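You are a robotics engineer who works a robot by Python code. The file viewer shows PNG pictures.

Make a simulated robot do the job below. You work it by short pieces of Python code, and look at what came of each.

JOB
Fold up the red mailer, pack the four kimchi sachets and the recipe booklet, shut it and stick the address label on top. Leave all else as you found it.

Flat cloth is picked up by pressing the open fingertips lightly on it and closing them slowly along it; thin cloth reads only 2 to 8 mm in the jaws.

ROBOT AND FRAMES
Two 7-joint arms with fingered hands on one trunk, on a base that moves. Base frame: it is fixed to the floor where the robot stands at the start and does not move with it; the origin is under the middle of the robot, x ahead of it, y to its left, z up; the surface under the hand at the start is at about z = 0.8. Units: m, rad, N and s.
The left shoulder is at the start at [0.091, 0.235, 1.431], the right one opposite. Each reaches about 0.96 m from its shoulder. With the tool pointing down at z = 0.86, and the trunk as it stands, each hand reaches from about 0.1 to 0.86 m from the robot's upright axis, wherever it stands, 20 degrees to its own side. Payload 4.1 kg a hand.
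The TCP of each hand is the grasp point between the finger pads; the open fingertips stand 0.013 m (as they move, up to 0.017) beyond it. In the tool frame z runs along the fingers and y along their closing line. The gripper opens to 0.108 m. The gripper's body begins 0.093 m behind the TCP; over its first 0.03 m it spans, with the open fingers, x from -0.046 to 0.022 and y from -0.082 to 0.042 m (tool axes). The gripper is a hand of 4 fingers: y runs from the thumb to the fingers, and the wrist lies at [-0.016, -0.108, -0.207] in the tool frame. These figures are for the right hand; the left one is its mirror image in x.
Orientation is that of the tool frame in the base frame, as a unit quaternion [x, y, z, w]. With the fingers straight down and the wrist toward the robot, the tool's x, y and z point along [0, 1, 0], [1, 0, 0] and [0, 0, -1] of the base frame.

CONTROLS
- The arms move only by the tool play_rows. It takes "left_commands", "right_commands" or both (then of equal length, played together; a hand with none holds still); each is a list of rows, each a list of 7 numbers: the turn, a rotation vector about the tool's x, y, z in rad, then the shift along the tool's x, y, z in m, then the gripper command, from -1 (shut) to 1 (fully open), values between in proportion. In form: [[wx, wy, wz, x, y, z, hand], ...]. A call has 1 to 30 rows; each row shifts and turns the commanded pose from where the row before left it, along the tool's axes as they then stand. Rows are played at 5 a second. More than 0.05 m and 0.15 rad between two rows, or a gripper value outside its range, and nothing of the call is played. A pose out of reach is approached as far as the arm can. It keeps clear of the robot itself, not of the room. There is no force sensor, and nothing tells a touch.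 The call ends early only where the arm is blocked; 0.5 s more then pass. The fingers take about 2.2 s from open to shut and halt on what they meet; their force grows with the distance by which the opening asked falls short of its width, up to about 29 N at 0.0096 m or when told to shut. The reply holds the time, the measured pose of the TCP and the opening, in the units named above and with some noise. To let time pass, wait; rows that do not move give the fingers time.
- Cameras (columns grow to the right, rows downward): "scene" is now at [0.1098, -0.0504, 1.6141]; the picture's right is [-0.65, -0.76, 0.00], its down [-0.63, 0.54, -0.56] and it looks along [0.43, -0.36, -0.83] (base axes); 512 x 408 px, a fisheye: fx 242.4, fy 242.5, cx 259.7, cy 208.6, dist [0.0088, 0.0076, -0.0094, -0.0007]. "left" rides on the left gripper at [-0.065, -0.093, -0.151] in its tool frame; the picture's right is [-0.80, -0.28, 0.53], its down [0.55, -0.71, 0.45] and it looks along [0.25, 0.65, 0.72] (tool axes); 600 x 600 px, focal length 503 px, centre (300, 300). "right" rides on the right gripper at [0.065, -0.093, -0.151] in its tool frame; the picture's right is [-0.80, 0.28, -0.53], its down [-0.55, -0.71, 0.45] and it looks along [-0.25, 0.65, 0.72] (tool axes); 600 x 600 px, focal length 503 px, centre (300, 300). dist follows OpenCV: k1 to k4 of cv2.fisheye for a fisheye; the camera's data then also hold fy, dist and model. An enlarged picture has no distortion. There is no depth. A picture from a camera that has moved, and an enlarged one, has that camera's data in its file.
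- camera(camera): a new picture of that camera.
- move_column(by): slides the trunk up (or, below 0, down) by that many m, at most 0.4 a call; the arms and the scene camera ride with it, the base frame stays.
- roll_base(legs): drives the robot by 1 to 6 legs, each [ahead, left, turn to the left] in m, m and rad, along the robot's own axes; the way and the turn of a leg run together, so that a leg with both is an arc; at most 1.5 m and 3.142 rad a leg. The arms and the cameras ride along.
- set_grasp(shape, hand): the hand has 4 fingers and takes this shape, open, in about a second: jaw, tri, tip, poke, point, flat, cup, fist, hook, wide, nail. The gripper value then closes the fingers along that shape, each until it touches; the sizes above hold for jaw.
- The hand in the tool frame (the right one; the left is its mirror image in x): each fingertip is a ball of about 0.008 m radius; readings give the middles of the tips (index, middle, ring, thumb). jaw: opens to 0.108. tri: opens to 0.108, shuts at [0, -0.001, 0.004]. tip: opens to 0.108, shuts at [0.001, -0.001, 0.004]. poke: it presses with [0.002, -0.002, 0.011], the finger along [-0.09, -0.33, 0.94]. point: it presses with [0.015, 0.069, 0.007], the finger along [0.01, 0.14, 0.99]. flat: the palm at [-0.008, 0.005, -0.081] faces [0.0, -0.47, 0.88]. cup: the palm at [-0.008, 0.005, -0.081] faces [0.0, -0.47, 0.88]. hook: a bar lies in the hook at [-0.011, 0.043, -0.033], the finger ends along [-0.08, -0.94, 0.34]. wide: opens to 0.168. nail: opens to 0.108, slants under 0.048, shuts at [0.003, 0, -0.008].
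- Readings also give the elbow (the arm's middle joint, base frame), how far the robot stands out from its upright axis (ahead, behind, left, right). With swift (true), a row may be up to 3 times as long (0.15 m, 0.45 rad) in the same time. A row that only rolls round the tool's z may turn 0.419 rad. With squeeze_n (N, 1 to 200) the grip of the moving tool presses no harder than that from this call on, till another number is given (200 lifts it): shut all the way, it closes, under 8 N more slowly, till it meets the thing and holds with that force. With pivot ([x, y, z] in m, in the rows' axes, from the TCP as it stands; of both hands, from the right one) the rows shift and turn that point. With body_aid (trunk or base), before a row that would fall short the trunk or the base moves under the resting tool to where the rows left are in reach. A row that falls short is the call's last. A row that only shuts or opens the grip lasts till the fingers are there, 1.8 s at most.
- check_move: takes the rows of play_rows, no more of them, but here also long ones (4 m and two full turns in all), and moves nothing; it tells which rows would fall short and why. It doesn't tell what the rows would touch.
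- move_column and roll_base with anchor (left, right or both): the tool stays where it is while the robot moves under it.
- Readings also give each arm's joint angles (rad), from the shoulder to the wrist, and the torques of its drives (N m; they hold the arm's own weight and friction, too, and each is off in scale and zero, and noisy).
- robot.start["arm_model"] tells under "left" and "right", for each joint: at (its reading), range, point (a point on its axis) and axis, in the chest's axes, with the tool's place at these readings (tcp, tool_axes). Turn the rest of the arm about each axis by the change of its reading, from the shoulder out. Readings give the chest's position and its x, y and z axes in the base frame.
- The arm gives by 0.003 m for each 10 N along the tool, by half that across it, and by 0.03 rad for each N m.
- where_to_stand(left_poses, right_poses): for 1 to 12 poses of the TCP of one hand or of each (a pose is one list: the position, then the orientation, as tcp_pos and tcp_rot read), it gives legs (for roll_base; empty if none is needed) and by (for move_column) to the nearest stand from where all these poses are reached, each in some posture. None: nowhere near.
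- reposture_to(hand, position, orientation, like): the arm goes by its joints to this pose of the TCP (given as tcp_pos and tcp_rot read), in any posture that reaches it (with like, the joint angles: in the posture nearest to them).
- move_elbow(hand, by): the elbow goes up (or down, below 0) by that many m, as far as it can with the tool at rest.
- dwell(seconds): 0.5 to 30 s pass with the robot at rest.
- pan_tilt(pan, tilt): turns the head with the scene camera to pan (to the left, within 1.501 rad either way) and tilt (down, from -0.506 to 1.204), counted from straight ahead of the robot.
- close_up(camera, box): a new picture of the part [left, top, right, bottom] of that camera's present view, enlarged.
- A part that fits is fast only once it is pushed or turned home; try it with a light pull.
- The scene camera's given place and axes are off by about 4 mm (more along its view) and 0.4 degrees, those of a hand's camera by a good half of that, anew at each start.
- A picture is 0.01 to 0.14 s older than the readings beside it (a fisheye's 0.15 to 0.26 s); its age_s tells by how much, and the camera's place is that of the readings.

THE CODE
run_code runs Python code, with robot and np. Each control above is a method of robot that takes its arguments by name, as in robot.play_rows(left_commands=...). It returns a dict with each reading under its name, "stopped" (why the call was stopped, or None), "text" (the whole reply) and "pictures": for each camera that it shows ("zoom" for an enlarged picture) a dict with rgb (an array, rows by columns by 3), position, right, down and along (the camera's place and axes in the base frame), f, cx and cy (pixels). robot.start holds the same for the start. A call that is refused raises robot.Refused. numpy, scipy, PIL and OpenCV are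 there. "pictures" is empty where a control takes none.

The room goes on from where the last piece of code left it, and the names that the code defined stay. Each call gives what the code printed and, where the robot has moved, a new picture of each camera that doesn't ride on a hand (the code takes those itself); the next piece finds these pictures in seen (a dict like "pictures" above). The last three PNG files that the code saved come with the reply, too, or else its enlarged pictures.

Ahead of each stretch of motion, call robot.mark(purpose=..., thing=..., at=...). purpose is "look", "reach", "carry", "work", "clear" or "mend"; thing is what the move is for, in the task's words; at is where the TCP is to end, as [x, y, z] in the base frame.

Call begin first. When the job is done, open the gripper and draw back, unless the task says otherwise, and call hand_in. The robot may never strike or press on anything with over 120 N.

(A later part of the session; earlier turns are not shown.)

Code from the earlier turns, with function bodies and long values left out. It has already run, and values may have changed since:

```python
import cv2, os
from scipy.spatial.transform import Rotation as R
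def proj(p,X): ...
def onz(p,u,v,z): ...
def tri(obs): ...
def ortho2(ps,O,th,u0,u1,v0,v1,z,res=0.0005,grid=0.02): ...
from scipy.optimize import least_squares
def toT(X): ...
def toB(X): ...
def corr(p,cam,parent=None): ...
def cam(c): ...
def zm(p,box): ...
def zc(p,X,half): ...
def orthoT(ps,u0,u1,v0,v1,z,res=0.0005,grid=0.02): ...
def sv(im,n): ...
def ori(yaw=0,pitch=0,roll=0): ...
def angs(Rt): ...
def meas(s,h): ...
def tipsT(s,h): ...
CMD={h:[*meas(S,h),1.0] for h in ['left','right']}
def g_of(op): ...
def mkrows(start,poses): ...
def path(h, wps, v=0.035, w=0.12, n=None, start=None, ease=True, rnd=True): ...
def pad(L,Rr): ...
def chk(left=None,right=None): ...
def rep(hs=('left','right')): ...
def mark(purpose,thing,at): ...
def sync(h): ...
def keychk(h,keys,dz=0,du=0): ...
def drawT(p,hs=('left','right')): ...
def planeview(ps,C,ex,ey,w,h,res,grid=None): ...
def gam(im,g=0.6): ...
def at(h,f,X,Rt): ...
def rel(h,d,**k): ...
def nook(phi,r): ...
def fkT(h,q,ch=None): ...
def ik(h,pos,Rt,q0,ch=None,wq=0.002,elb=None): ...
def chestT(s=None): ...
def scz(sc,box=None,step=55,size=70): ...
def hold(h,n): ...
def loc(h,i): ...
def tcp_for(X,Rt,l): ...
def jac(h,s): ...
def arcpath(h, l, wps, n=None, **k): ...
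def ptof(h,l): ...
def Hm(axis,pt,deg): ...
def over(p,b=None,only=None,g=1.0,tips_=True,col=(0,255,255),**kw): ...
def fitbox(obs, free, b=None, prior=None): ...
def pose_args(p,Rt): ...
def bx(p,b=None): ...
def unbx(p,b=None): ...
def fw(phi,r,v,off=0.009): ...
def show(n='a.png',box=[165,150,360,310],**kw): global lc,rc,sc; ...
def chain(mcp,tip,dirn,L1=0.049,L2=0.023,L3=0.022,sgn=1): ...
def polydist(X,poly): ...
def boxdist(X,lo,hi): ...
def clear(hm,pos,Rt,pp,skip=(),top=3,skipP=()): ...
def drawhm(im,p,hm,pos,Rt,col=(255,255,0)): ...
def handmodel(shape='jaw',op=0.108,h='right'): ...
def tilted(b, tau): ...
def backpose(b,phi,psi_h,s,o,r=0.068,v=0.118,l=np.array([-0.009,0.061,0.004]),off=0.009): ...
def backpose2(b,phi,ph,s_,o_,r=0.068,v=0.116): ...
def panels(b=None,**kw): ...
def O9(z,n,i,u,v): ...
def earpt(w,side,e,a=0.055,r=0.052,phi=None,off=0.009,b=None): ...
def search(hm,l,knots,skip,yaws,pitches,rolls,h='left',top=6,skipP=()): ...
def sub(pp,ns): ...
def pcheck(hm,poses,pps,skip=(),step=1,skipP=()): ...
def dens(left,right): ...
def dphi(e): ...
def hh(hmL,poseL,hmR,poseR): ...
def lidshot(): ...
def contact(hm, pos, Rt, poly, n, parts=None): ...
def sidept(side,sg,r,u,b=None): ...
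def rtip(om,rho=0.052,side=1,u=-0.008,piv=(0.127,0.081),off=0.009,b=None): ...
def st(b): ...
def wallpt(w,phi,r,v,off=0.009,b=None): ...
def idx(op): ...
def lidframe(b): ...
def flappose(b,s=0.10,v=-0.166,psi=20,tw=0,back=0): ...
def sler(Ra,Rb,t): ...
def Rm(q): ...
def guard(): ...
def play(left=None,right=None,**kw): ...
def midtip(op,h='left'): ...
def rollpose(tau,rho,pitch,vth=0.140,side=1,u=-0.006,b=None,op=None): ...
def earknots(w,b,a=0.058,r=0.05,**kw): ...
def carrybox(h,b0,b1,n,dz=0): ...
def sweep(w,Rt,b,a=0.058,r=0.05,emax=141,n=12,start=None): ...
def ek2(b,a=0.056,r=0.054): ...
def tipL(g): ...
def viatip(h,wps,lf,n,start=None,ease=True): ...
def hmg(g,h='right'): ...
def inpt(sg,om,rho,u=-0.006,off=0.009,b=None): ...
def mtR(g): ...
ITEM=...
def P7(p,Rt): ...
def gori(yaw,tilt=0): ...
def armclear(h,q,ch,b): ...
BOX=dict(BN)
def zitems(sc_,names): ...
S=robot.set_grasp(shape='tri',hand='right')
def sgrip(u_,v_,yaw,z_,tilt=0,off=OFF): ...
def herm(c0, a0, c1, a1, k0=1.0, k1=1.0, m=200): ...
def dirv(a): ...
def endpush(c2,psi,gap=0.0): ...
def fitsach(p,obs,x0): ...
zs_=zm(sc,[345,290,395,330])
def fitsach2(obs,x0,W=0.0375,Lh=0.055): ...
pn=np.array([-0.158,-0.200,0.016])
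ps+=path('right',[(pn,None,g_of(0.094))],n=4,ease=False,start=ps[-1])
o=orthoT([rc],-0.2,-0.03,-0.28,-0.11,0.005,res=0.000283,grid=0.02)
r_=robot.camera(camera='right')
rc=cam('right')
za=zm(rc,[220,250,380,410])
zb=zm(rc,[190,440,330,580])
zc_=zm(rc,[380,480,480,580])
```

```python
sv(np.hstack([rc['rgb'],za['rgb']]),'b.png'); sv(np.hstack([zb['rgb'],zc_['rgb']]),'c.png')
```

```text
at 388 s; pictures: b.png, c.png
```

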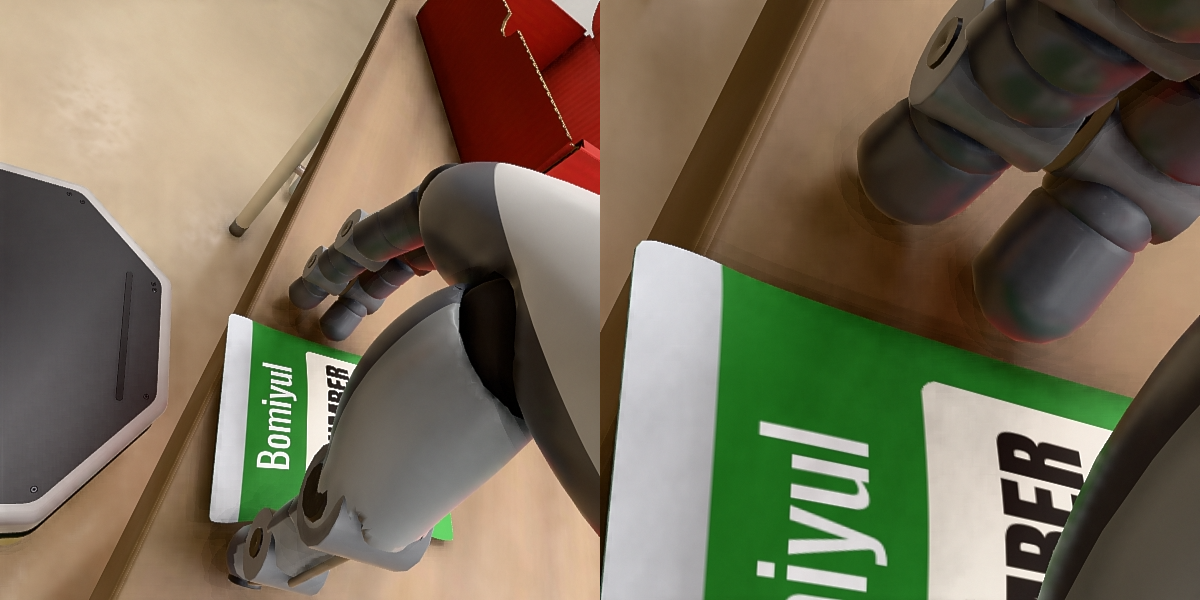

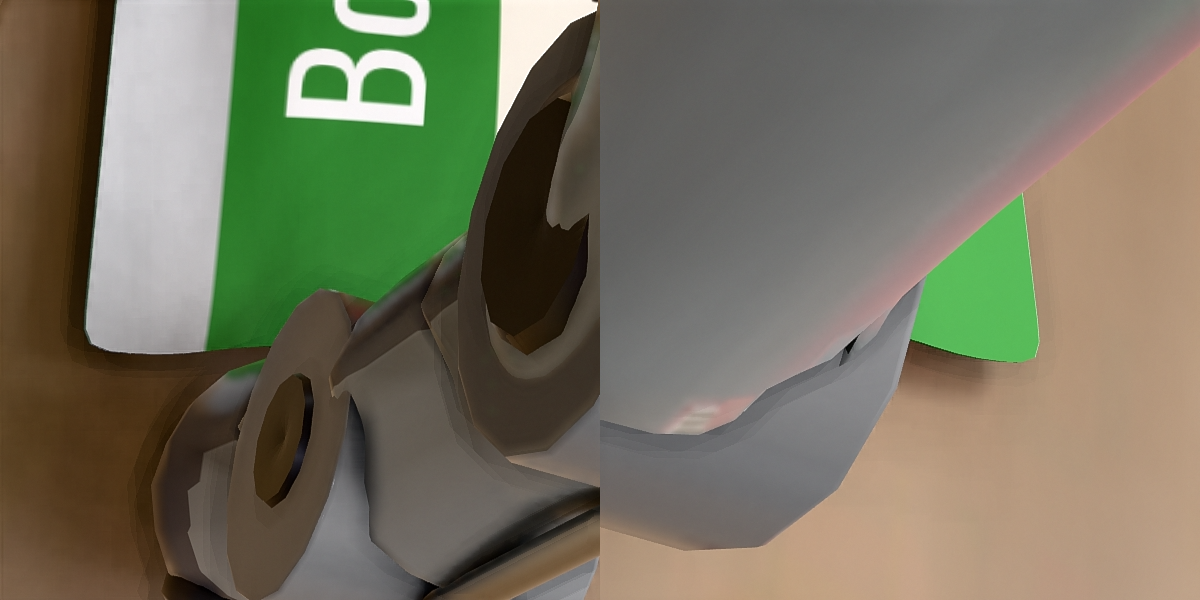

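```python
c_,Rs=fitsach2([(rc,(-1,1),(229.2,313.6),1),(rc,(-1,-1),(209.8,522.5),1),(rc,(1,-1),(453.5,540.8),1)],[-.13,-.2,.005,20,0,0])
for z_ in (0.003,0.005,0.007):
    A_,B_,C_=[onz(rc,*uv,z_) for uv in [(229.2,313.6),(209.8,522.5),(453.5,540.8)]]
    print(z_,(A_*1000).round(1),(B_*1000).round(1),(C_*1000).round(1),np.linalg.norm(A_-B_).round(4),np.linalg.norm(C_-B_).round(4),((A_+C_)/2*1000).round(1),np.degrees(np.arctan2(*(C_-B_)[[1,0]])).round(1))
# finger joints in the tool frame from the hand camera (disc planes x)
pT,Rt_=meas(S,'right')
def intool(p,uv,x):
    a=Rt_.T@(onz(p,*uv,0.1)-pT); b=Rt_.T@(onz(p,*uv,0.0)-pT); t=(x-a[0])/(b[0]-a[0]); return ((a+t*(b-a))*1000).round(1)
for nm,uv in [('tip',(307,291)),('DIP',(312.3,261)),('PIP',(347,228)),('thumb IP',(256,542)),('thumb MCP',(316,502))]:
    print(nm,[intool(rc,uv,x) for x in ((0.009,) if nm=='tip' else (0.016,0.018,0.020) if 'thumb' not in nm else (0.003,0.006,0.009,0.012))])
```

```text
centre [-126.7 -196.9    5.7] yaw,pitch,roll [19.9  0.4  3. ] res [-0.  0.  0.  0.  0.  0.]
[[-191.1, -180.5, 8.1], [-165.6, -250.9, 4.1], [-87.7, -143.0, 7.3], [-62.2, -213.4, 3.4]]
0.003 [-190.2 -176.6    3. ] [-165.2 -250.5    3. ] [ -61.8 -213.1    3. ] 0.078 0.11 [-126.  -194.9    3. ] 19.9
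0.005 [-190.6 -178.1    5. ] [-165.9 -251.1    5. ] [ -63.8 -214.2    5. ] 0.077 0.1086 [-127.2 -196.2    5. ] 19.9
0.007 [-191.  -179.6    7. ] [-166.6 -251.7    7. ] [ -65.7 -215.2    7. ] 0.0761 0.1073 [-128.3 -197.4    7. ] 19.9
tip [array([ 9. , 48.7,  0.1])]
DIP [array([ 16. ,  52.9, -12.1]), array([ 18. ,  46.6, -18.2]), array([ 20. ,  40.2, -24.3])]
PIP [array([ 16. ,  53.9, -36. ]), array([ 18. ,  47.5, -41. ]), array([ 20. ,  41. , -46.1])]
thumb IP [array([  3. , -57.2, -20. ]), array([  6. , -59.1, -26.7]), array([  9. , -61. , -33.4]), array([ 12. , -63. , -40.2])]
thumb MCP [array([  3. , -50.3, -46. ]), array([  6. , -52.5, -51.4]), array([  9. , -54.8, -56.8]), array([ 12. , -57.1, -62.2])]
at 388 s; pictures: none, as the robot has not moved
```

```python
ITEM['cucumber']=(-0.1265,-0.1965,110)
sc=cam('scene'); lc=cam('left')
pL,RL_=meas(S,'left')
zl=zc(sc,pL+[0,0,0.035],28); zl2=zm(lc,[150,180,450,600])
sv(cv2.resize(zl['rgb'],(1024,1024),interpolation=cv2.INTER_CUBIC),'a.png'); sv(lc['rgb'],'b.png')
```

```text
at 388 s; pictures: a.png, b.png
```

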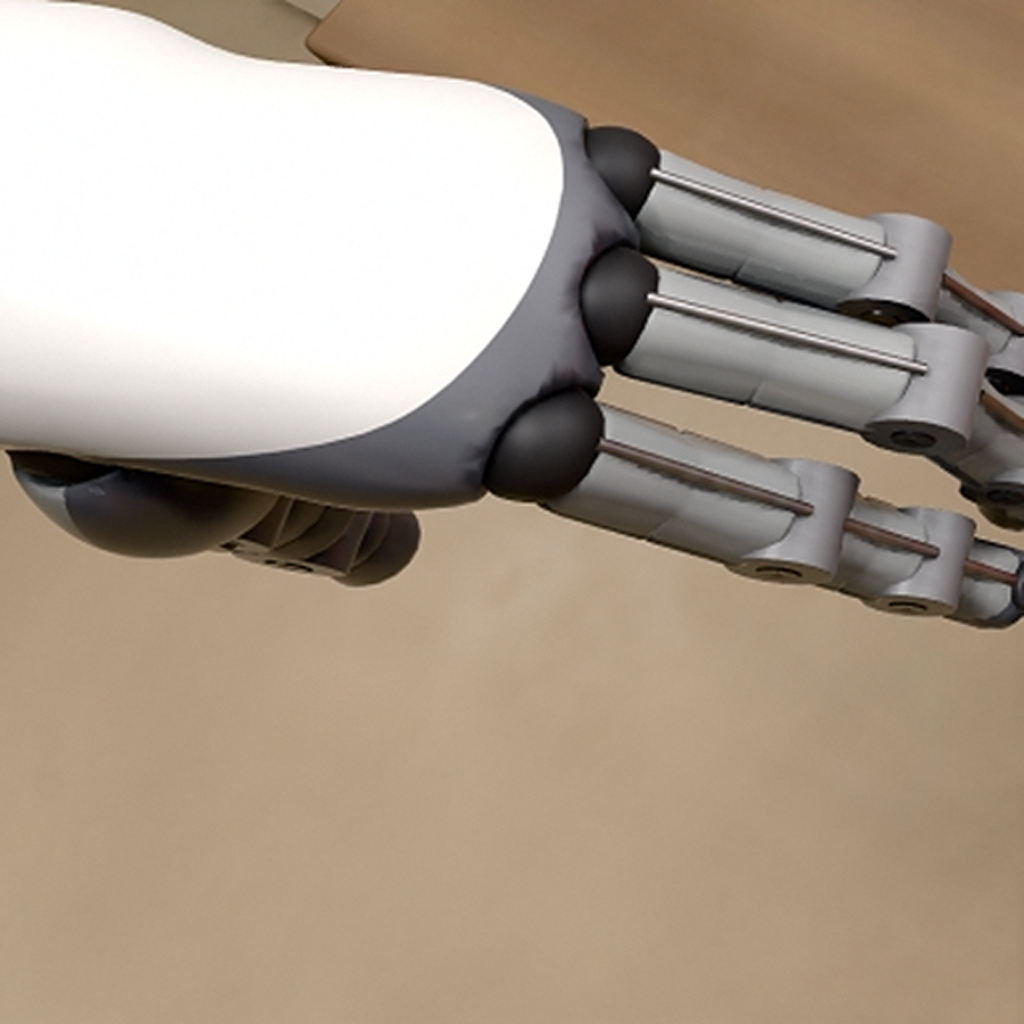

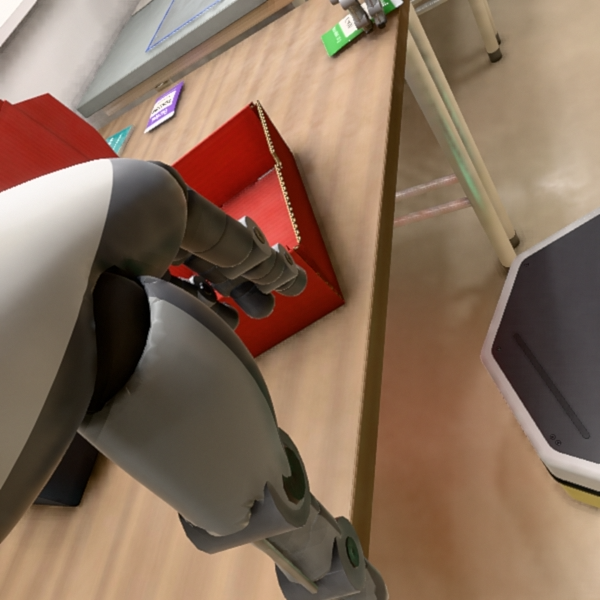

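```python
def tl(X): return ((RL_.T@(np.array(X)-pL))*1000).round(1)
for nm,a,b in [('iPIP',(390,286),(254,233)),('iDIP',(454,302.5),(285,259)),('tIP',(147,283),(352,550))]:
    r_=tri([(zl,*a),(lc,*b)]); print(nm,tl(r_[0] if isinstance(r_,tuple) else r_),r_)
zr=zm(lc,[300,0,420,120]); sv(zr['rgb'],'a.png')
```

```text
iPIP [-20.3  48.2 -39.5] (array([-0.25258752,  0.37094563,  0.20455232]), [0.0002517783410685778, 0.0002517783410684836])
iDIP [-18.4  56.4 -12.9] (array([-0.24604385,  0.36253557,  0.17871759]), [0.00022256011614850085, 0.00022256011614852107])
tIP [ -7.3 -55.  -19.9] (array([-0.28696403,  0.46696303,  0.17606403]), [0.0004989311790500628, 0.0004989311790501512])
at 388 s; pictures: a.png
```

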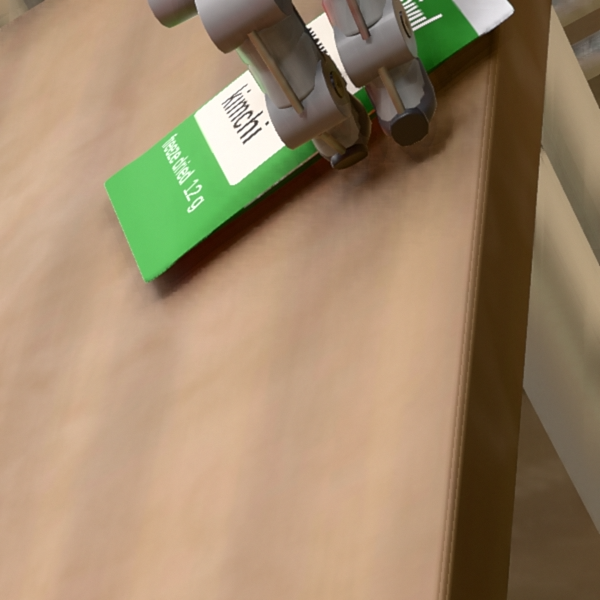

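```python
def rockpose(u_,v_,yaw,op,z_,yt=-0.038,pitch=-1.5):
    Rt=ori(yaw,pitch,0); p=np.array([u_,v_,0])+(yt+op/2+0.008)*dirv(yaw)+0.002*dirv(yaw+90); p[2]=z_; return p,Rt,g_of(op)
ph=rockpose(-0.1265,-0.1965,110,0.074,0.026)
mark('mend','cucumber kimchi sachet',ph[0]-[0,0,0.015])
ps=path('right',[(CMD['right'][0]+[0.004,0,0.014],None,None),(ph[0]+[0,0,0.004],ph[1],ph[2]),ph],n=6)
play(right=ps,quiet=True); rep(['right']); print(S['right_fingertips'])
rc=cam('right'); lc=cam('left')
o=ortho2([rc],(-0.1265,-0.1965),20,-0.075,0.075,-0.075,0.075,0.005,0.00025,0.02)
sv(np.hstack([rc['rgb'],cv2.resize(o,(600,600)),zm(lc,[300,0,420,120])['rgb']]),'a.png')
```

```text
right tcp [-130.9 -192.    24.2] err [-0.1 -1.4 -1.8] ang [109.9  -1.4  -0.2] rerr 0.004 open 0.0734 tri
   tips [[-154.0, -153.3, 19.2], [-138.2, -146.5, 19.2], [-103.4, -188.4, 84.5], [-110.6, -231.8, 22.1]]
   q [-0.175, 1.593, -1.307, 2.457, 0.201, -0.244, -0.103] elbow [-0.08 -0.52  0.48]
   tau [-0.12, 14.97, 0.99, 7.4, -0.72, 0.83, 0.11]
t 390.2 chest [-0.387  0.021  0.496]
[[0.0086, 0.0444, 0.0039], [-0.0086, 0.0454, 0.0039], [-0.0272, -0.0074, -0.0601], [-0.0055, -0.0442, 0.0032]]
at 390 s; pictures: scene, a.png
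```

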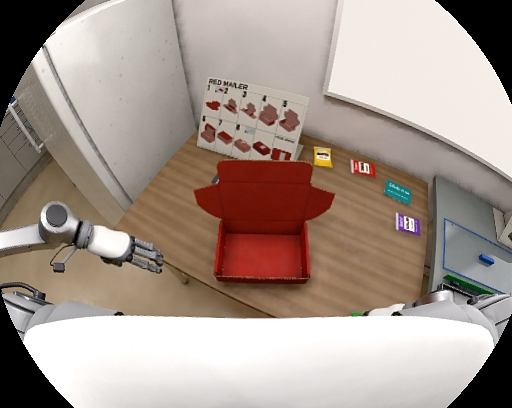

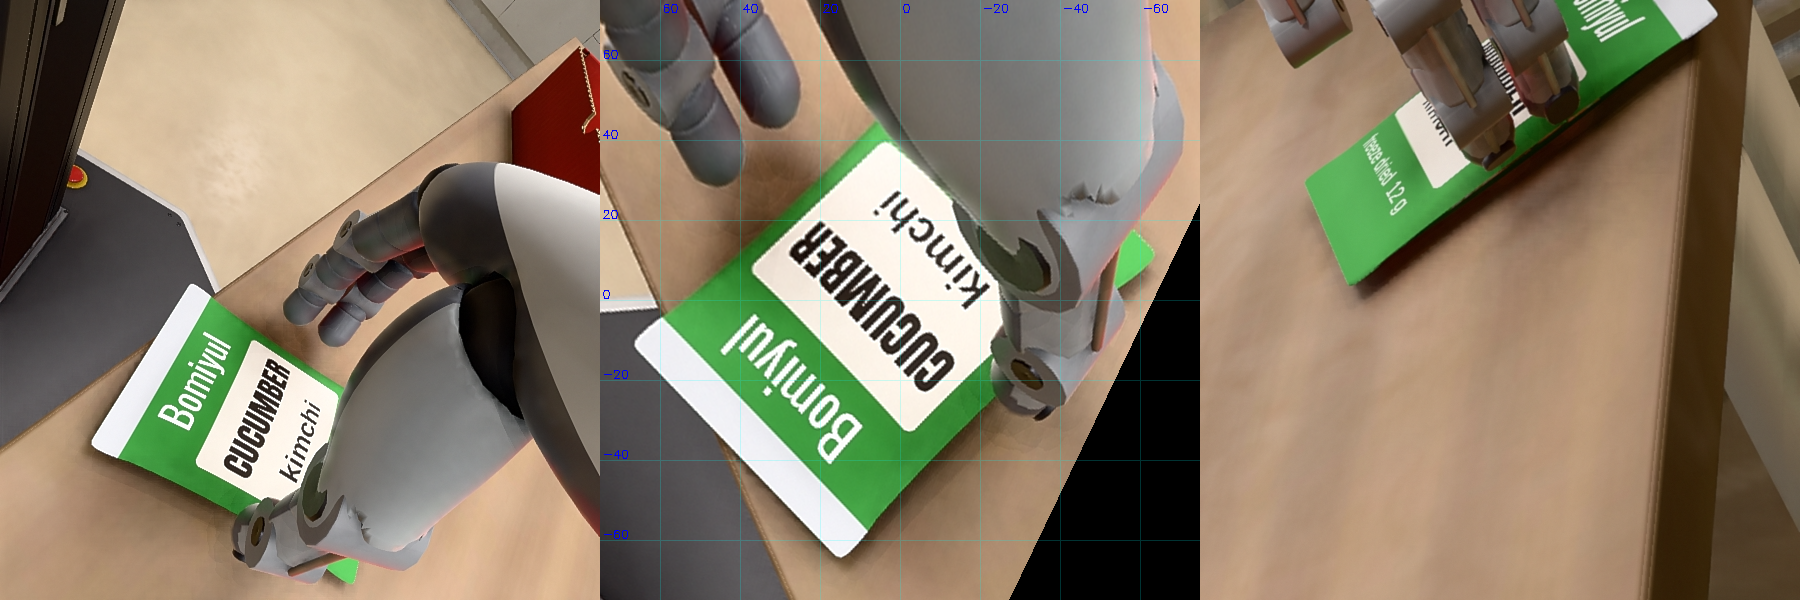

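```python
def sview(p,u_,v_,yaw,z_=0.005,h=0.075):
    o=ortho2([p],(u_,v_),np.radians(yaw),-h,h,-h,h,z_,h/300,0.02); return cv2.resize(o,(600,600))
def srel(X,u_,v_,yaw): d=np.array(X)-[u_,v_,0]; return (np.c_[d@dirv(yaw),d@dirv(yaw+90),d[...,2]]*1000).round(1)
sv(sview(rc,-0.1265,-0.1965,110),'a.png'); print(srel(tipsT(S,'right'),-0.1265,-0.1965,110))
```

```text
[[ 50.   11.1  19.2]
 [ 51.   -6.1  19.2]
 [ -0.3 -24.4  84.5]
 [-38.6  -2.9  22.1]]
at 390 s; pictures: a.png
```

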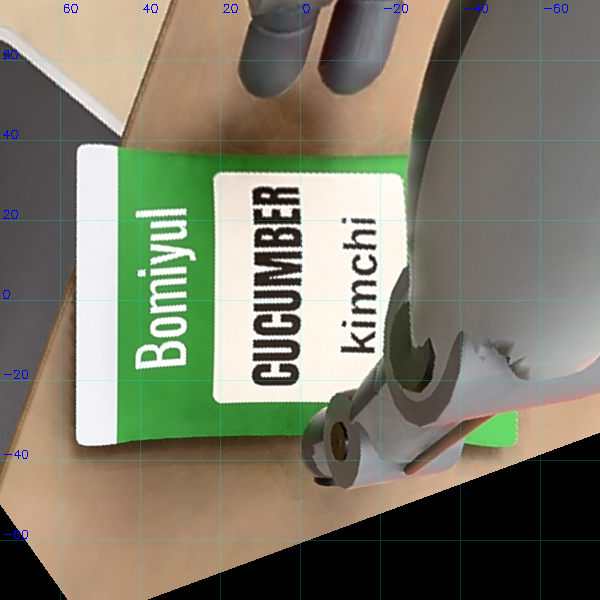

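```python
ITEM['cucumber']=(-0.1265+0.0013*dirv(110)[0],-0.1965+0.0013*dirv(110)[1],110)
pr=rockpose(*ITEM['cucumber'],0.074,0.0125,yt=-0.036)
mark('reach','cucumber kimchi sachet',pr[0])
play(right=[(pr[0]+[0,0,0.008],pr[1],pr[2]),(pr[0]+[0,0,0.003],pr[1],pr[2]),pr],quiet=True); rep(['right'])
print(srel(tipsT(S,'right'),*ITEM['cucumber']))
rc=cam('right'); lc=cam('left')
sv(np.hstack([rc['rgb'],sview(rc,*ITEM['cucumber']),zm(lc,[300,0,420,120])['rgb']]),'a.png')
```

```text
right tcp [-131.4 -188.5   11.6] err [ 0.5 -1.  -0.9] ang [109.9  -1.3  -0.2] rerr 0.005 open 0.0733 tri
   tips [[-154.5, -149.8, 6.7], [-137.6, -144.2, 7.2], [-103.9, -185.0, 71.9], [-111.2, -229.1, 10.0]]
   q [-0.161, 1.55, -1.319, 2.429, 0.208, -0.257, -0.113] elbow [-0.08 -0.52  0.46]
   tau [-0.27, 14.3, 0.53, 6.68, -0.56, 0.68, 0.08]
t 391.3 chest [-0.388  0.021  0.496]
[[ 52.2  10.4   6.7]
 [ 51.6  -7.4   7.2]
 [  1.7 -25.2  71.9]
 [-37.1  -3.2  10. ]]
at 391 s; pictures: scene, a.png
```

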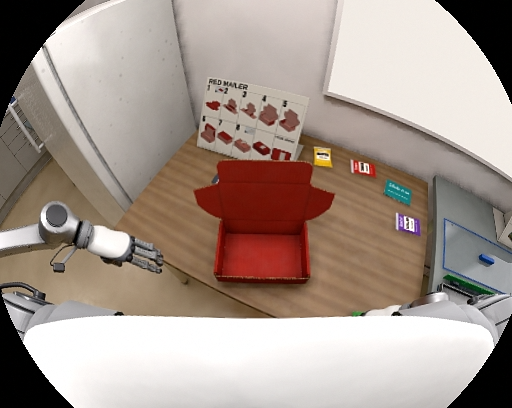

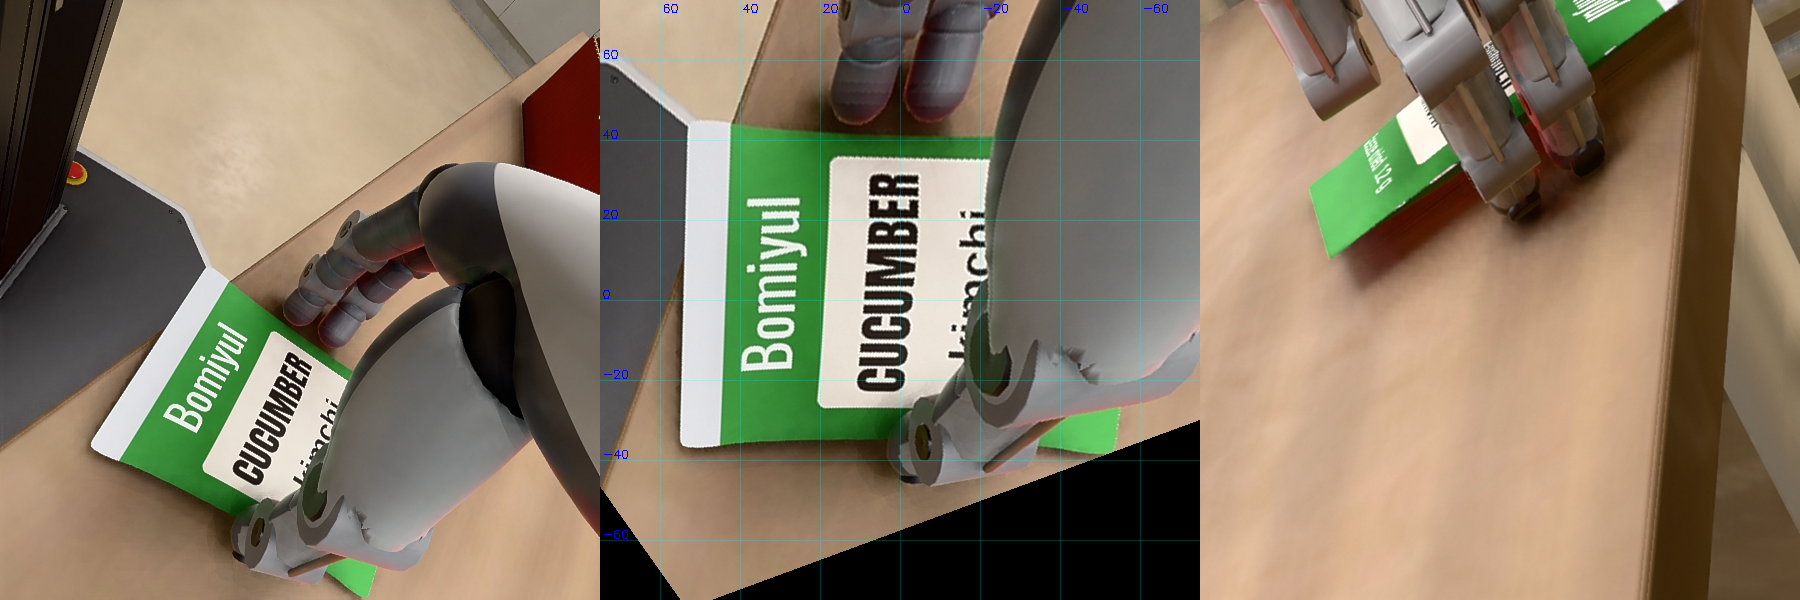

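```python
mark('work','cucumber kimchi sachet',pr[0])
play(right=[(pr[0],pr[1],g_of(o_)) for o_ in (0.066,0.058,0.050)],quiet=True); rep(['right'])
print(srel(tipsT(S,'right'),*ITEM['cucumber']))
rc=cam('right'); lc=cam('left')
sv(np.hstack([rc['rgb'],sview(rc,*ITEM['cucumber']),zm(lc,[300,0,420,120])['rgb']]),'a.png')
```

```text
right tcp [-131.2 -188.7   11.7] err [ 0.7 -1.2 -0.8] ang [109.8  -1.6  -0.2] rerr 0.005 open 0.0478 tri
   tips [[-152.0, -159.8, 6.8], [-132.8, -157.4, 7.5], [-103.7, -185.5, 74.6], [-119.6, -216.0, 10.9]]
   q [-0.161, 1.552, -1.319, 2.429, 0.206, -0.26, -0.113] elbow [-0.08 -0.52  0.46]
   tau [-0.56, 14.25, 0.63, 6.93, -0.62, 0.55, 0.04]
t 393.6 chest [-0.387  0.021  0.496]
[[ 41.9  11.4   6.8]
 [ 37.6  -7.4   7.5]
 [  1.2 -25.1  74.6]
 [-22.    0.2  10.9]]
at 394 s; pictures: scene, a.png
```

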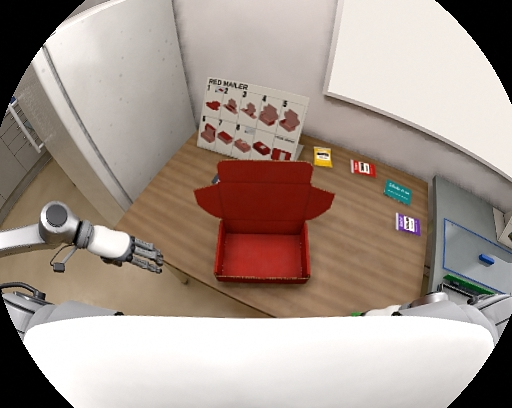

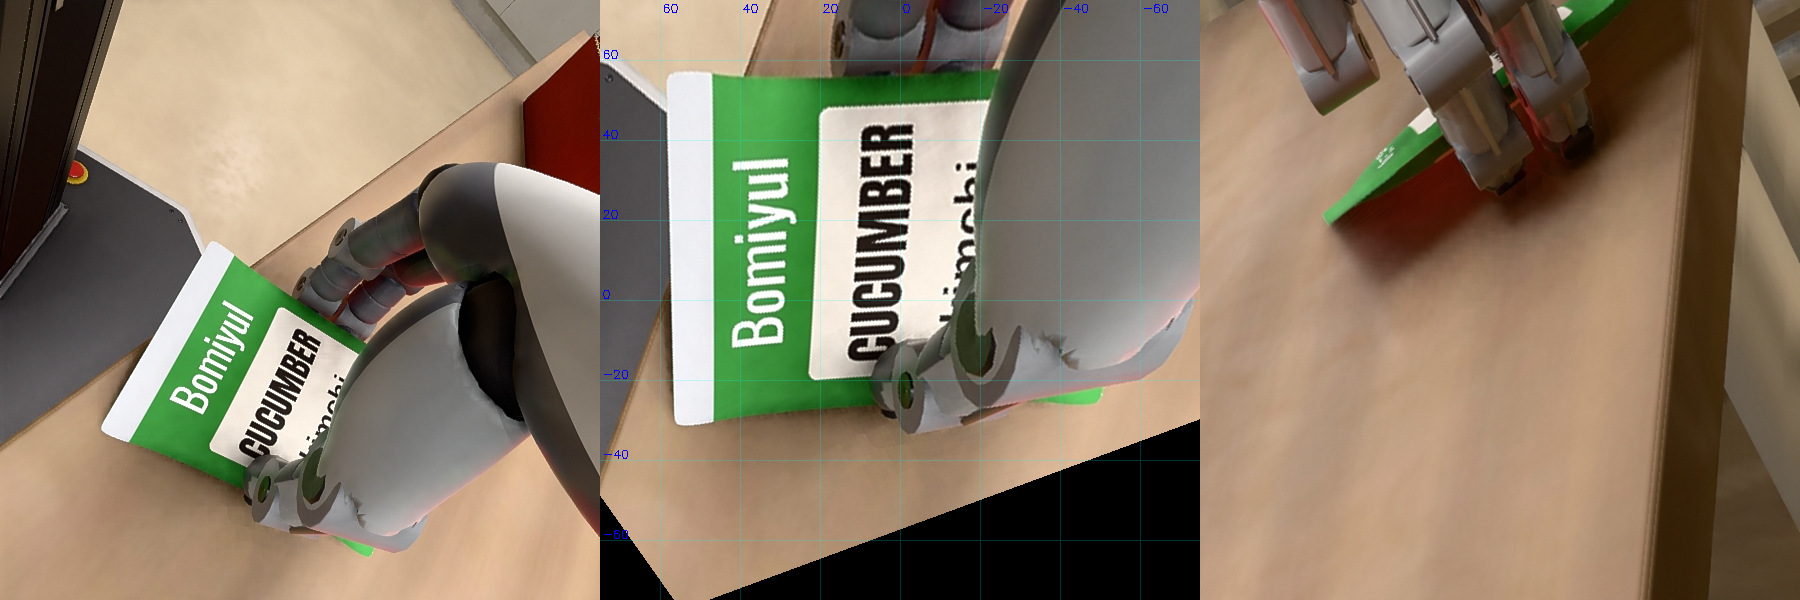

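```python
c_,Rs=fitsach2([(rc,(-1,1),(212,237.5),1),(rc,(-1,-1),(98.5,430),1),(rc,(1,-1),(373.5,556.5),1)],[-.13,-.19,.012,20,0,20])
print(srel([c_+Rs@np.array([a*0.055,b*0.0375,0]) for a in (-1,1) for b in (1,-1)],*ITEM['cucumber']))
sv(np.hstack([zm(rc,[270,220,410,360])['rgb'],zm(rc,[200,420,340,560])['rgb'],zm(lc,[320,0,390,70])['rgb']]),'a.png')
```

```text
centre [-132.8 -188.1   12.8] yaw,pitch,roll [22.8 -2.1 22.1] res [-0.7 -0.5  0.9  0.1 -0.3  0.5]
[[-197.4, -177.6, 24.8], [-169.5, -241.3, -3.3], [-96.1, -135.0, 28.9], [-68.2, -198.7, 0.8]]
[[ 40.7  60.2  24.8]
 [-28.7  55.7  -3.3]
 [ 46.1 -49.6  28.9]
 [-23.3 -54.1   0.8]]
at 394 s; pictures: a.png
```

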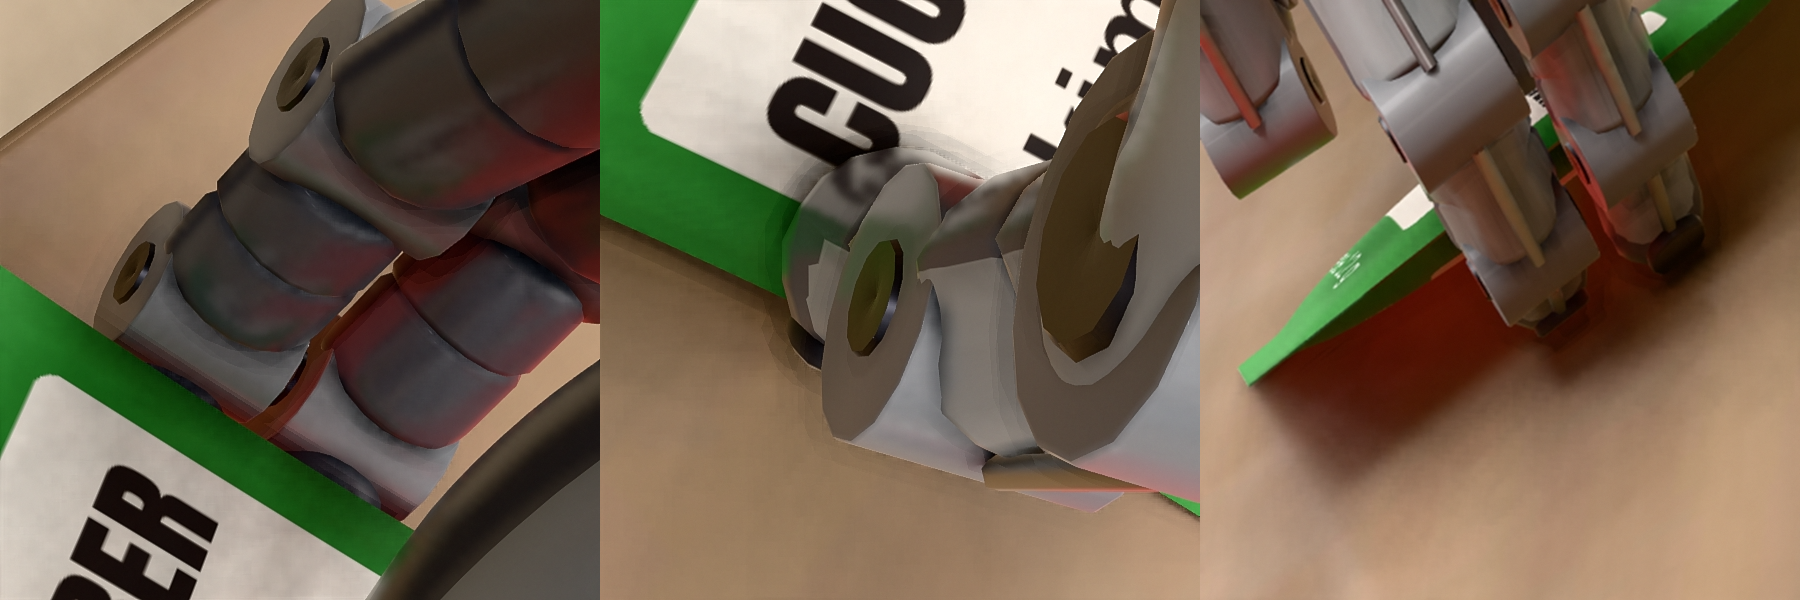

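```python
sched=[(0.042,0),(0.034,0.001),(0.026,0.004),(0.018,0.009),(0.011,0.015),(0.004,0.020),(0.0,0.023),(0.0,0.023)]
mark('work','cucumber kimchi sachet',pr[0]+[0,0,0.023])
play(right=[(pr[0]+[0,0,dz_],pr[1],g_of(o_)) for o_,dz_ in sched],quiet=True); rep(['right'])
print(srel(tipsT(S,'right'),*ITEM['cucumber']))
rc=cam('right'); lc=cam('left')
sv(np.hstack([rc['rgb'],zm(lc,[300,0,420,120])['rgb']]),'a.png')
```

```text
right tcp [-133.2 -188.4   35.4] err [-1.3 -0.9 -0.1] ang [109.8  -1.6  -0. ] rerr 0.004 open 0.023 tri
   tips [[-146.7, -174.9, 31.4], [-130.1, -169.8, 31.9], [-106.4, -182.6, 106.8], [-130.4, -198.2, 34.3]]
   q [-0.18, 1.609, -1.299, 2.491, 0.194, -0.262, -0.091] elbow [-0.08 -0.52  0.48]
   tau [0.77, 14.79, 0.71, 7.28, -0.58, 0.59, 0.03]
t 395.8 chest [-0.387  0.021  0.496]
[[ 25.9  11.6  31.4]
 [ 25.   -5.8  31.9]
 [  4.9 -23.7 106.8]
 [ -1.5   4.2  34.3]]
at 396 s; pictures: scene, a.png
```

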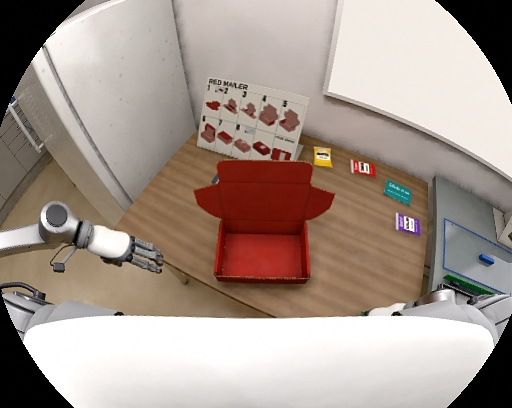

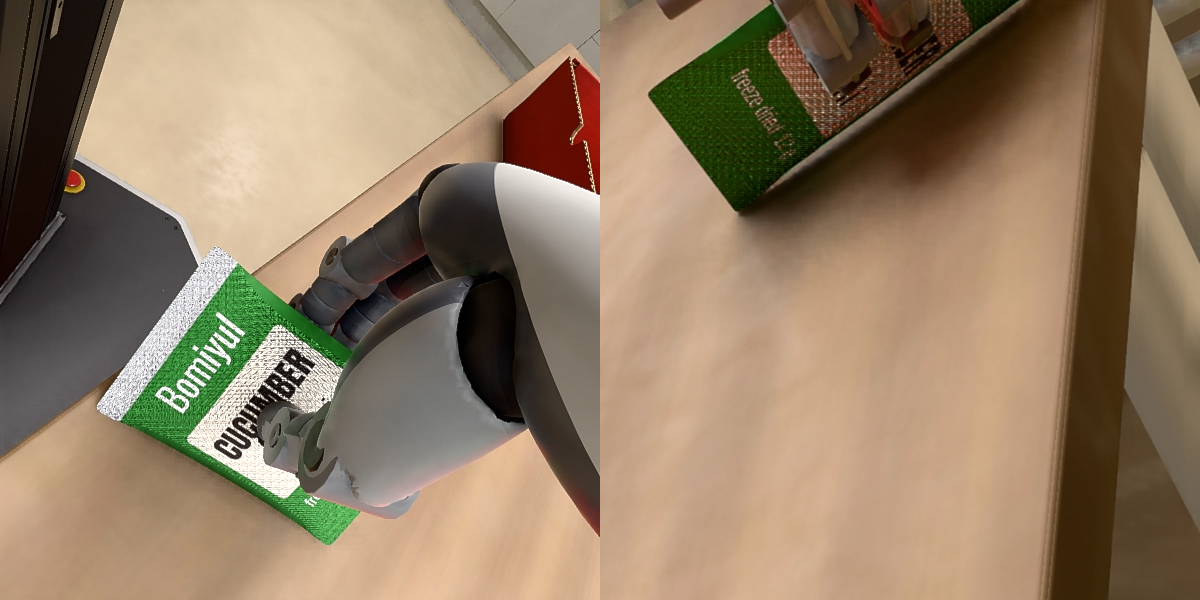

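```python
print(S['text']); rc=cam('right'); lc=cam('left')
sv(np.hstack([rc['rgb'],zm(rc,[90,240,300,450])['rgb']]),'a.png')
sv(np.hstack([zm(rc,[180,240,280,340])['rgb'],zm(lc,[300,0,380,80])['rgb']]),'b.png')
```

```text
t: 395.8
left_tcp_pos: [0.4051, -0.0196, 0.9628]
left_tcp_rot: [0.993, 0.11, 0.005, 0.043]
left_opening: 0.1057
left_shape: jaw
left_fingertips: [[-0.009, 0.0614, 0.0035], [0.0102, 0.0623, 0.0039], [0.0277, 0.0622, -0.0007], [0.0067, -0.0614, 0.0011]]
left_joint angles: [0.059, 1.737, -0.838, 2.222, -0.892, 0.576, 1.496]
left_joint torques: [6.82, 15.56, 7.6, 2.24, 0.73, 0.24, -0.09]
left_elbow: [0.1551, 0.2513, 1.3416]
right_tcp_pos: [0.3709, -0.6391, 0.8374]
right_tcp_rot: [-0.047, 0.999, -0.014, 0.001]
right_opening: 0.023
right_shape: tri
right_fingertips: [[0.0082, 0.0174, 0.0035], [-0.0092, 0.0165, 0.003], [-0.0272, -0.0056, -0.0713], [0.0007, -0.0101, 0.0014]]
right_joint angles: [-0.18, 1.609, -1.299, 2.491, 0.194, -0.262, -0.091]
right_joint torques: [0.77, 14.79, 0.71, 7.28, -0.58, 0.59, 0.03]
right_elbow: [0.3425, -0.9758, 1.287]
right joints allow a turn about the tool's z of: [2.269, 0.0]
trunk travel left (down, up): [-0.803, 0.137]
robot x, y, heading: [0.1744, -0.3741, 0.187]
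stands out: [0.348, 0.289, 0.695, 0.696]
chest position: [0.1768, -0.3732, 1.2982]
chest axes: [[0.9826, 0.1858, -0.0012], [-0.1858, 0.9826, -0.0001], [0.0011, 0.0004, 1.0]]
head pan, tilt: [-0.002, 0.998]
at 396 s; pictures: a.png, b.png
```

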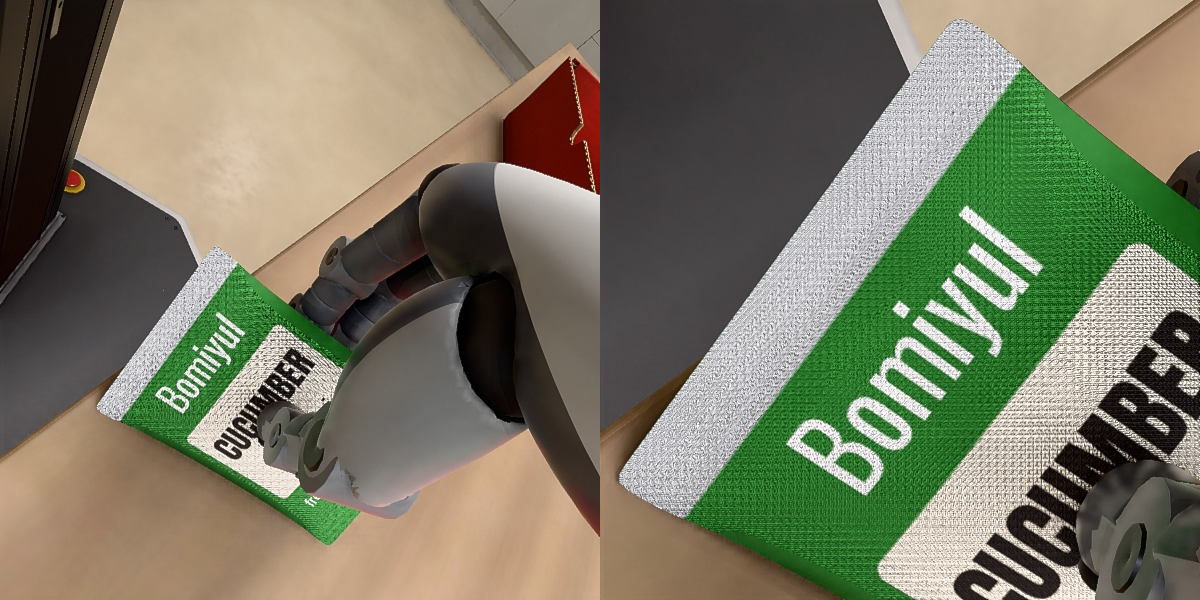

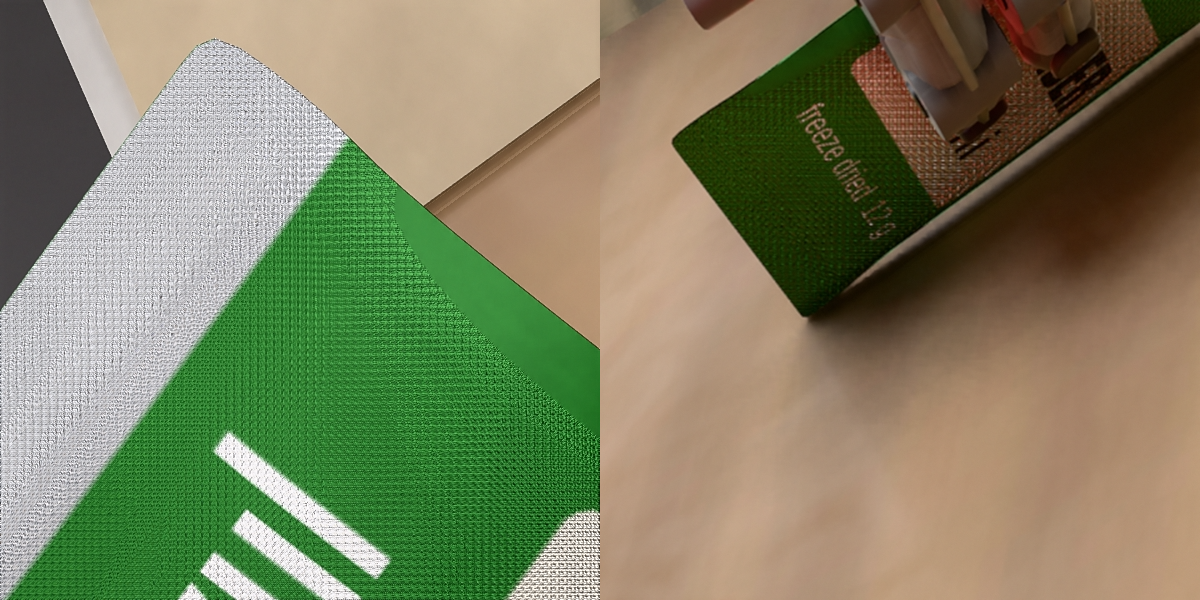

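```python
c_,Rs=fitsach2([(rc,(-1,1),(215.5,244.5),1),(rc,(-1,-1),(95,408),1),(rc,(1,-1),(330,546.5),1),(lc,(1,1),(300+70*80/600,137*80/600),1),(lc,(1,-1),(300+207*80/600,319*80/600),1)],[-.13,-.19,.035,20,0,65])
pT,Rt_=meas(S,'right')
print('in tool',((Rt_.T@(c_-pT))*1000).round(1),(Rt_.T@Rs).round(2))
show('a.png',box=[170,130,360,320])
```

```text
centre [-132.5 -191.3   27. ] yaw,pitch,roll [18.4  0.2 49.6] res [ 0.2  0.3  0.9  0.5 -0.6 -0.4  1.2 -0.5  0.6 -2.1]
[[-192.3, -185.6, 55.6], [-177.1, -231.8, -1.4], [-87.9, -150.9, 55.3], [-72.7, -197.1, -1.7]]
in tool [ 0.4 -2.7  8.5] [[-1.   -0.02  0.02]
 [-0.02  0.63 -0.78]
 [ 0.   -0.78 -0.63]]
at 396 s; pictures: a.png
```

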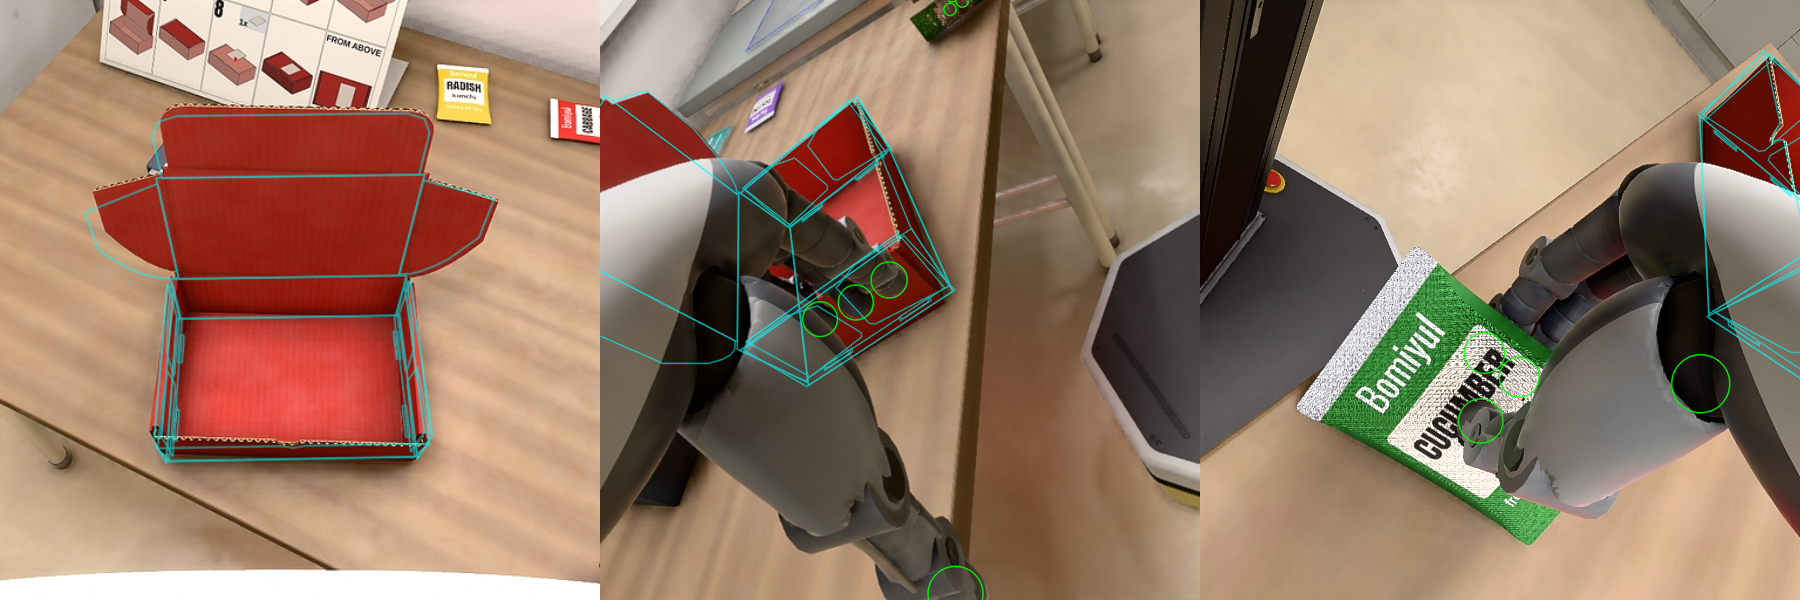

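```python
def armchk(h,ps,q=None,hm=None,b=None,every=2):
    b=b or BOX; q=np.array(S[h+'_joint angles']) if q is None else q; ch=chestT(); pp=panels(b)
    for i,(p,Rt,g) in enumerate(ps):
        q,e,el=ik(h,p,Rt,q,ch)
        if i%every==0 or i==len(ps)-1: print(i,(p*1000).round(0),'e%.4f'%e,'q4 %.2f'%q[3],armclear(h,q,ch,b),clear(hm or hmg(g,h),p,Rt,pp,top=2))
    return q
YB=BOX['th']+88
def carryin(vb,zfoot,via=()):
    Rb=ori(YB,-1.5,0); pb=bx((-0.003,vb-0.010,0.0355+zfoot))
    return list(via)+[(bx((-0.012,-0.19,0.15)),Rb,None),(pb*[1,1,0]+[0,0,0.145]-0.015*dirv(YB),None,None),(pb+[0,0,0.07],None,None),(pb,None,None)],pb,Rb
wps,pb,Rb=carryin(-0.042,0.002,[(CMD['right'][0]+[0.015,0.012,0.05],None,None)])
ps=path('right',wps,v=0.032)
print(len(ps)); armchk('right',ps); chk(right=ps)
print(clear(hmg(g_of(0.078)),pb+0.012*dirv(YB)-[0,0,0.015],Rb,panels(BOX)))
```

```text
20
0 [-131. -186.   40.] e0.0000 q4 2.50 (0.327, 'dR') [(27.6, 'i2', 'table'), (146.7, 'cam', 'table2')]
2 [-120. -178.   75.] e0.0001 q4 2.51 (0.32, 'dR') [(62.4, 'i2', 'table'), (155.8, 'r0', 'F')]
4 [ -84. -139.   99.] e0.0000 q4 2.51 (0.274, 'dR') [(87.1, 'i2', 'table'), (121.6, 'r0', 'F')]
6 [-43. -94. 116.] e0.0000 q4 2.50 (0.223, 'dR') [(97.0, 'r2', 'sR'), (97.4, 'r2', 'aR')]
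8 [ -2. -49. 134.] e0.0000 q4 2.45 (0.179, 'dR') [(80.3, 'i2', 'aR'), (80.3, 'i2', 'sR')]
10 [ 36.  -4. 150.] e0.0000 q4 2.37 (0.146, 'dR') [(58.6, 'palm', 'dR'), (68.0, 'r0', 'L')]
12 [ 13.  55. 147.] e0.0000 q4 2.39 (0.104, 'T') [(52.6, 'palm', 'L'), (52.7, 'palm', 'T')]
14 [-10. 110. 140.] e0.0000 q4 2.36 (0.06, 'T') [(48.1, 'palm', 'L'), (49.0, 'palm', 'T')]
16 [-15. 122.  79.] e0.0000 q4 2.24 (0.041, 'T') [(43.4, 'wrist', 'L'), (43.4, 'wrist', 'T')]
18 [-15. 122.  42.] e0.0000 q4 2.16 (0.032, 'dR') [(27.9, 'i2', 'base'), (29.9, 'i2', 'table')]
19 [-15. 122.  38.] e0.0000 q4 2.15 (0.03, 'dR') [(23.3, 'i2', 'base'), (25.3, 'i2', 'table')]
every row is in reach
right fingertips at the last pose, as now bent (base frame): [[0.55, -0.354, 0.835], [0.568, -0.351, 0.835], [0.589, -0.368, 0.909], [0.562, -0.379, 0.837]]
[(7.3, 'i2', 'base'), (9.3, 'i2', 'table'), (17.1, 't0', 'aR')]
at 396 s; pictures: scene
```

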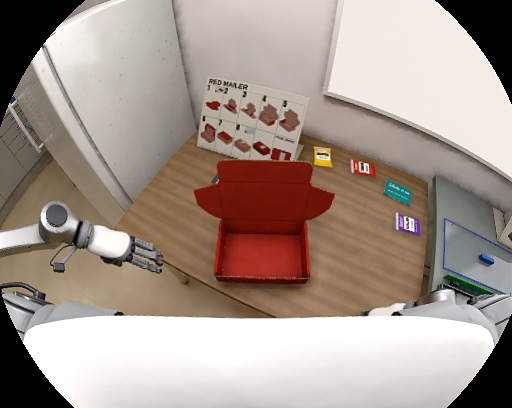

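```python
mark('carry','cucumber kimchi sachet',pb)
play(right=ps[:3],quiet=True); rep(['right']); print(S['right_fingertips'])
rc=cam('right'); sv(rc['rgb'],'a.png')
```

```text
right tcp [-121.6 -179.8   73.9] err [-1.5 -1.7 -0.7] ang [109.8  -1.6  -0.2] rerr 0.005 open 0.0137 tri
   tips [[-134.2, -169.6, 69.2], [-117.6, -164.6, 70.1], [-95.0, -174.1, 145.4], [-119.7, -188.1, 71.9]]
   q [0.34, 1.728, -1.841, 2.505, -0.271, -0.162, 0.421] elbow [-0.04 -0.5   0.53]
   tau [2.43, 13.81, 0.3, 6.55, -0.51, 0.77, 0.01]
t 397.1 chest [-0.388  0.02   0.494]
[[0.0084, 0.014, 0.0043], [-0.009, 0.0131, 0.0035], [-0.0272, -0.0056, -0.0713], [0.001, -0.0084, 0.0022]]
at 397 s; pictures: scene, a.png
```

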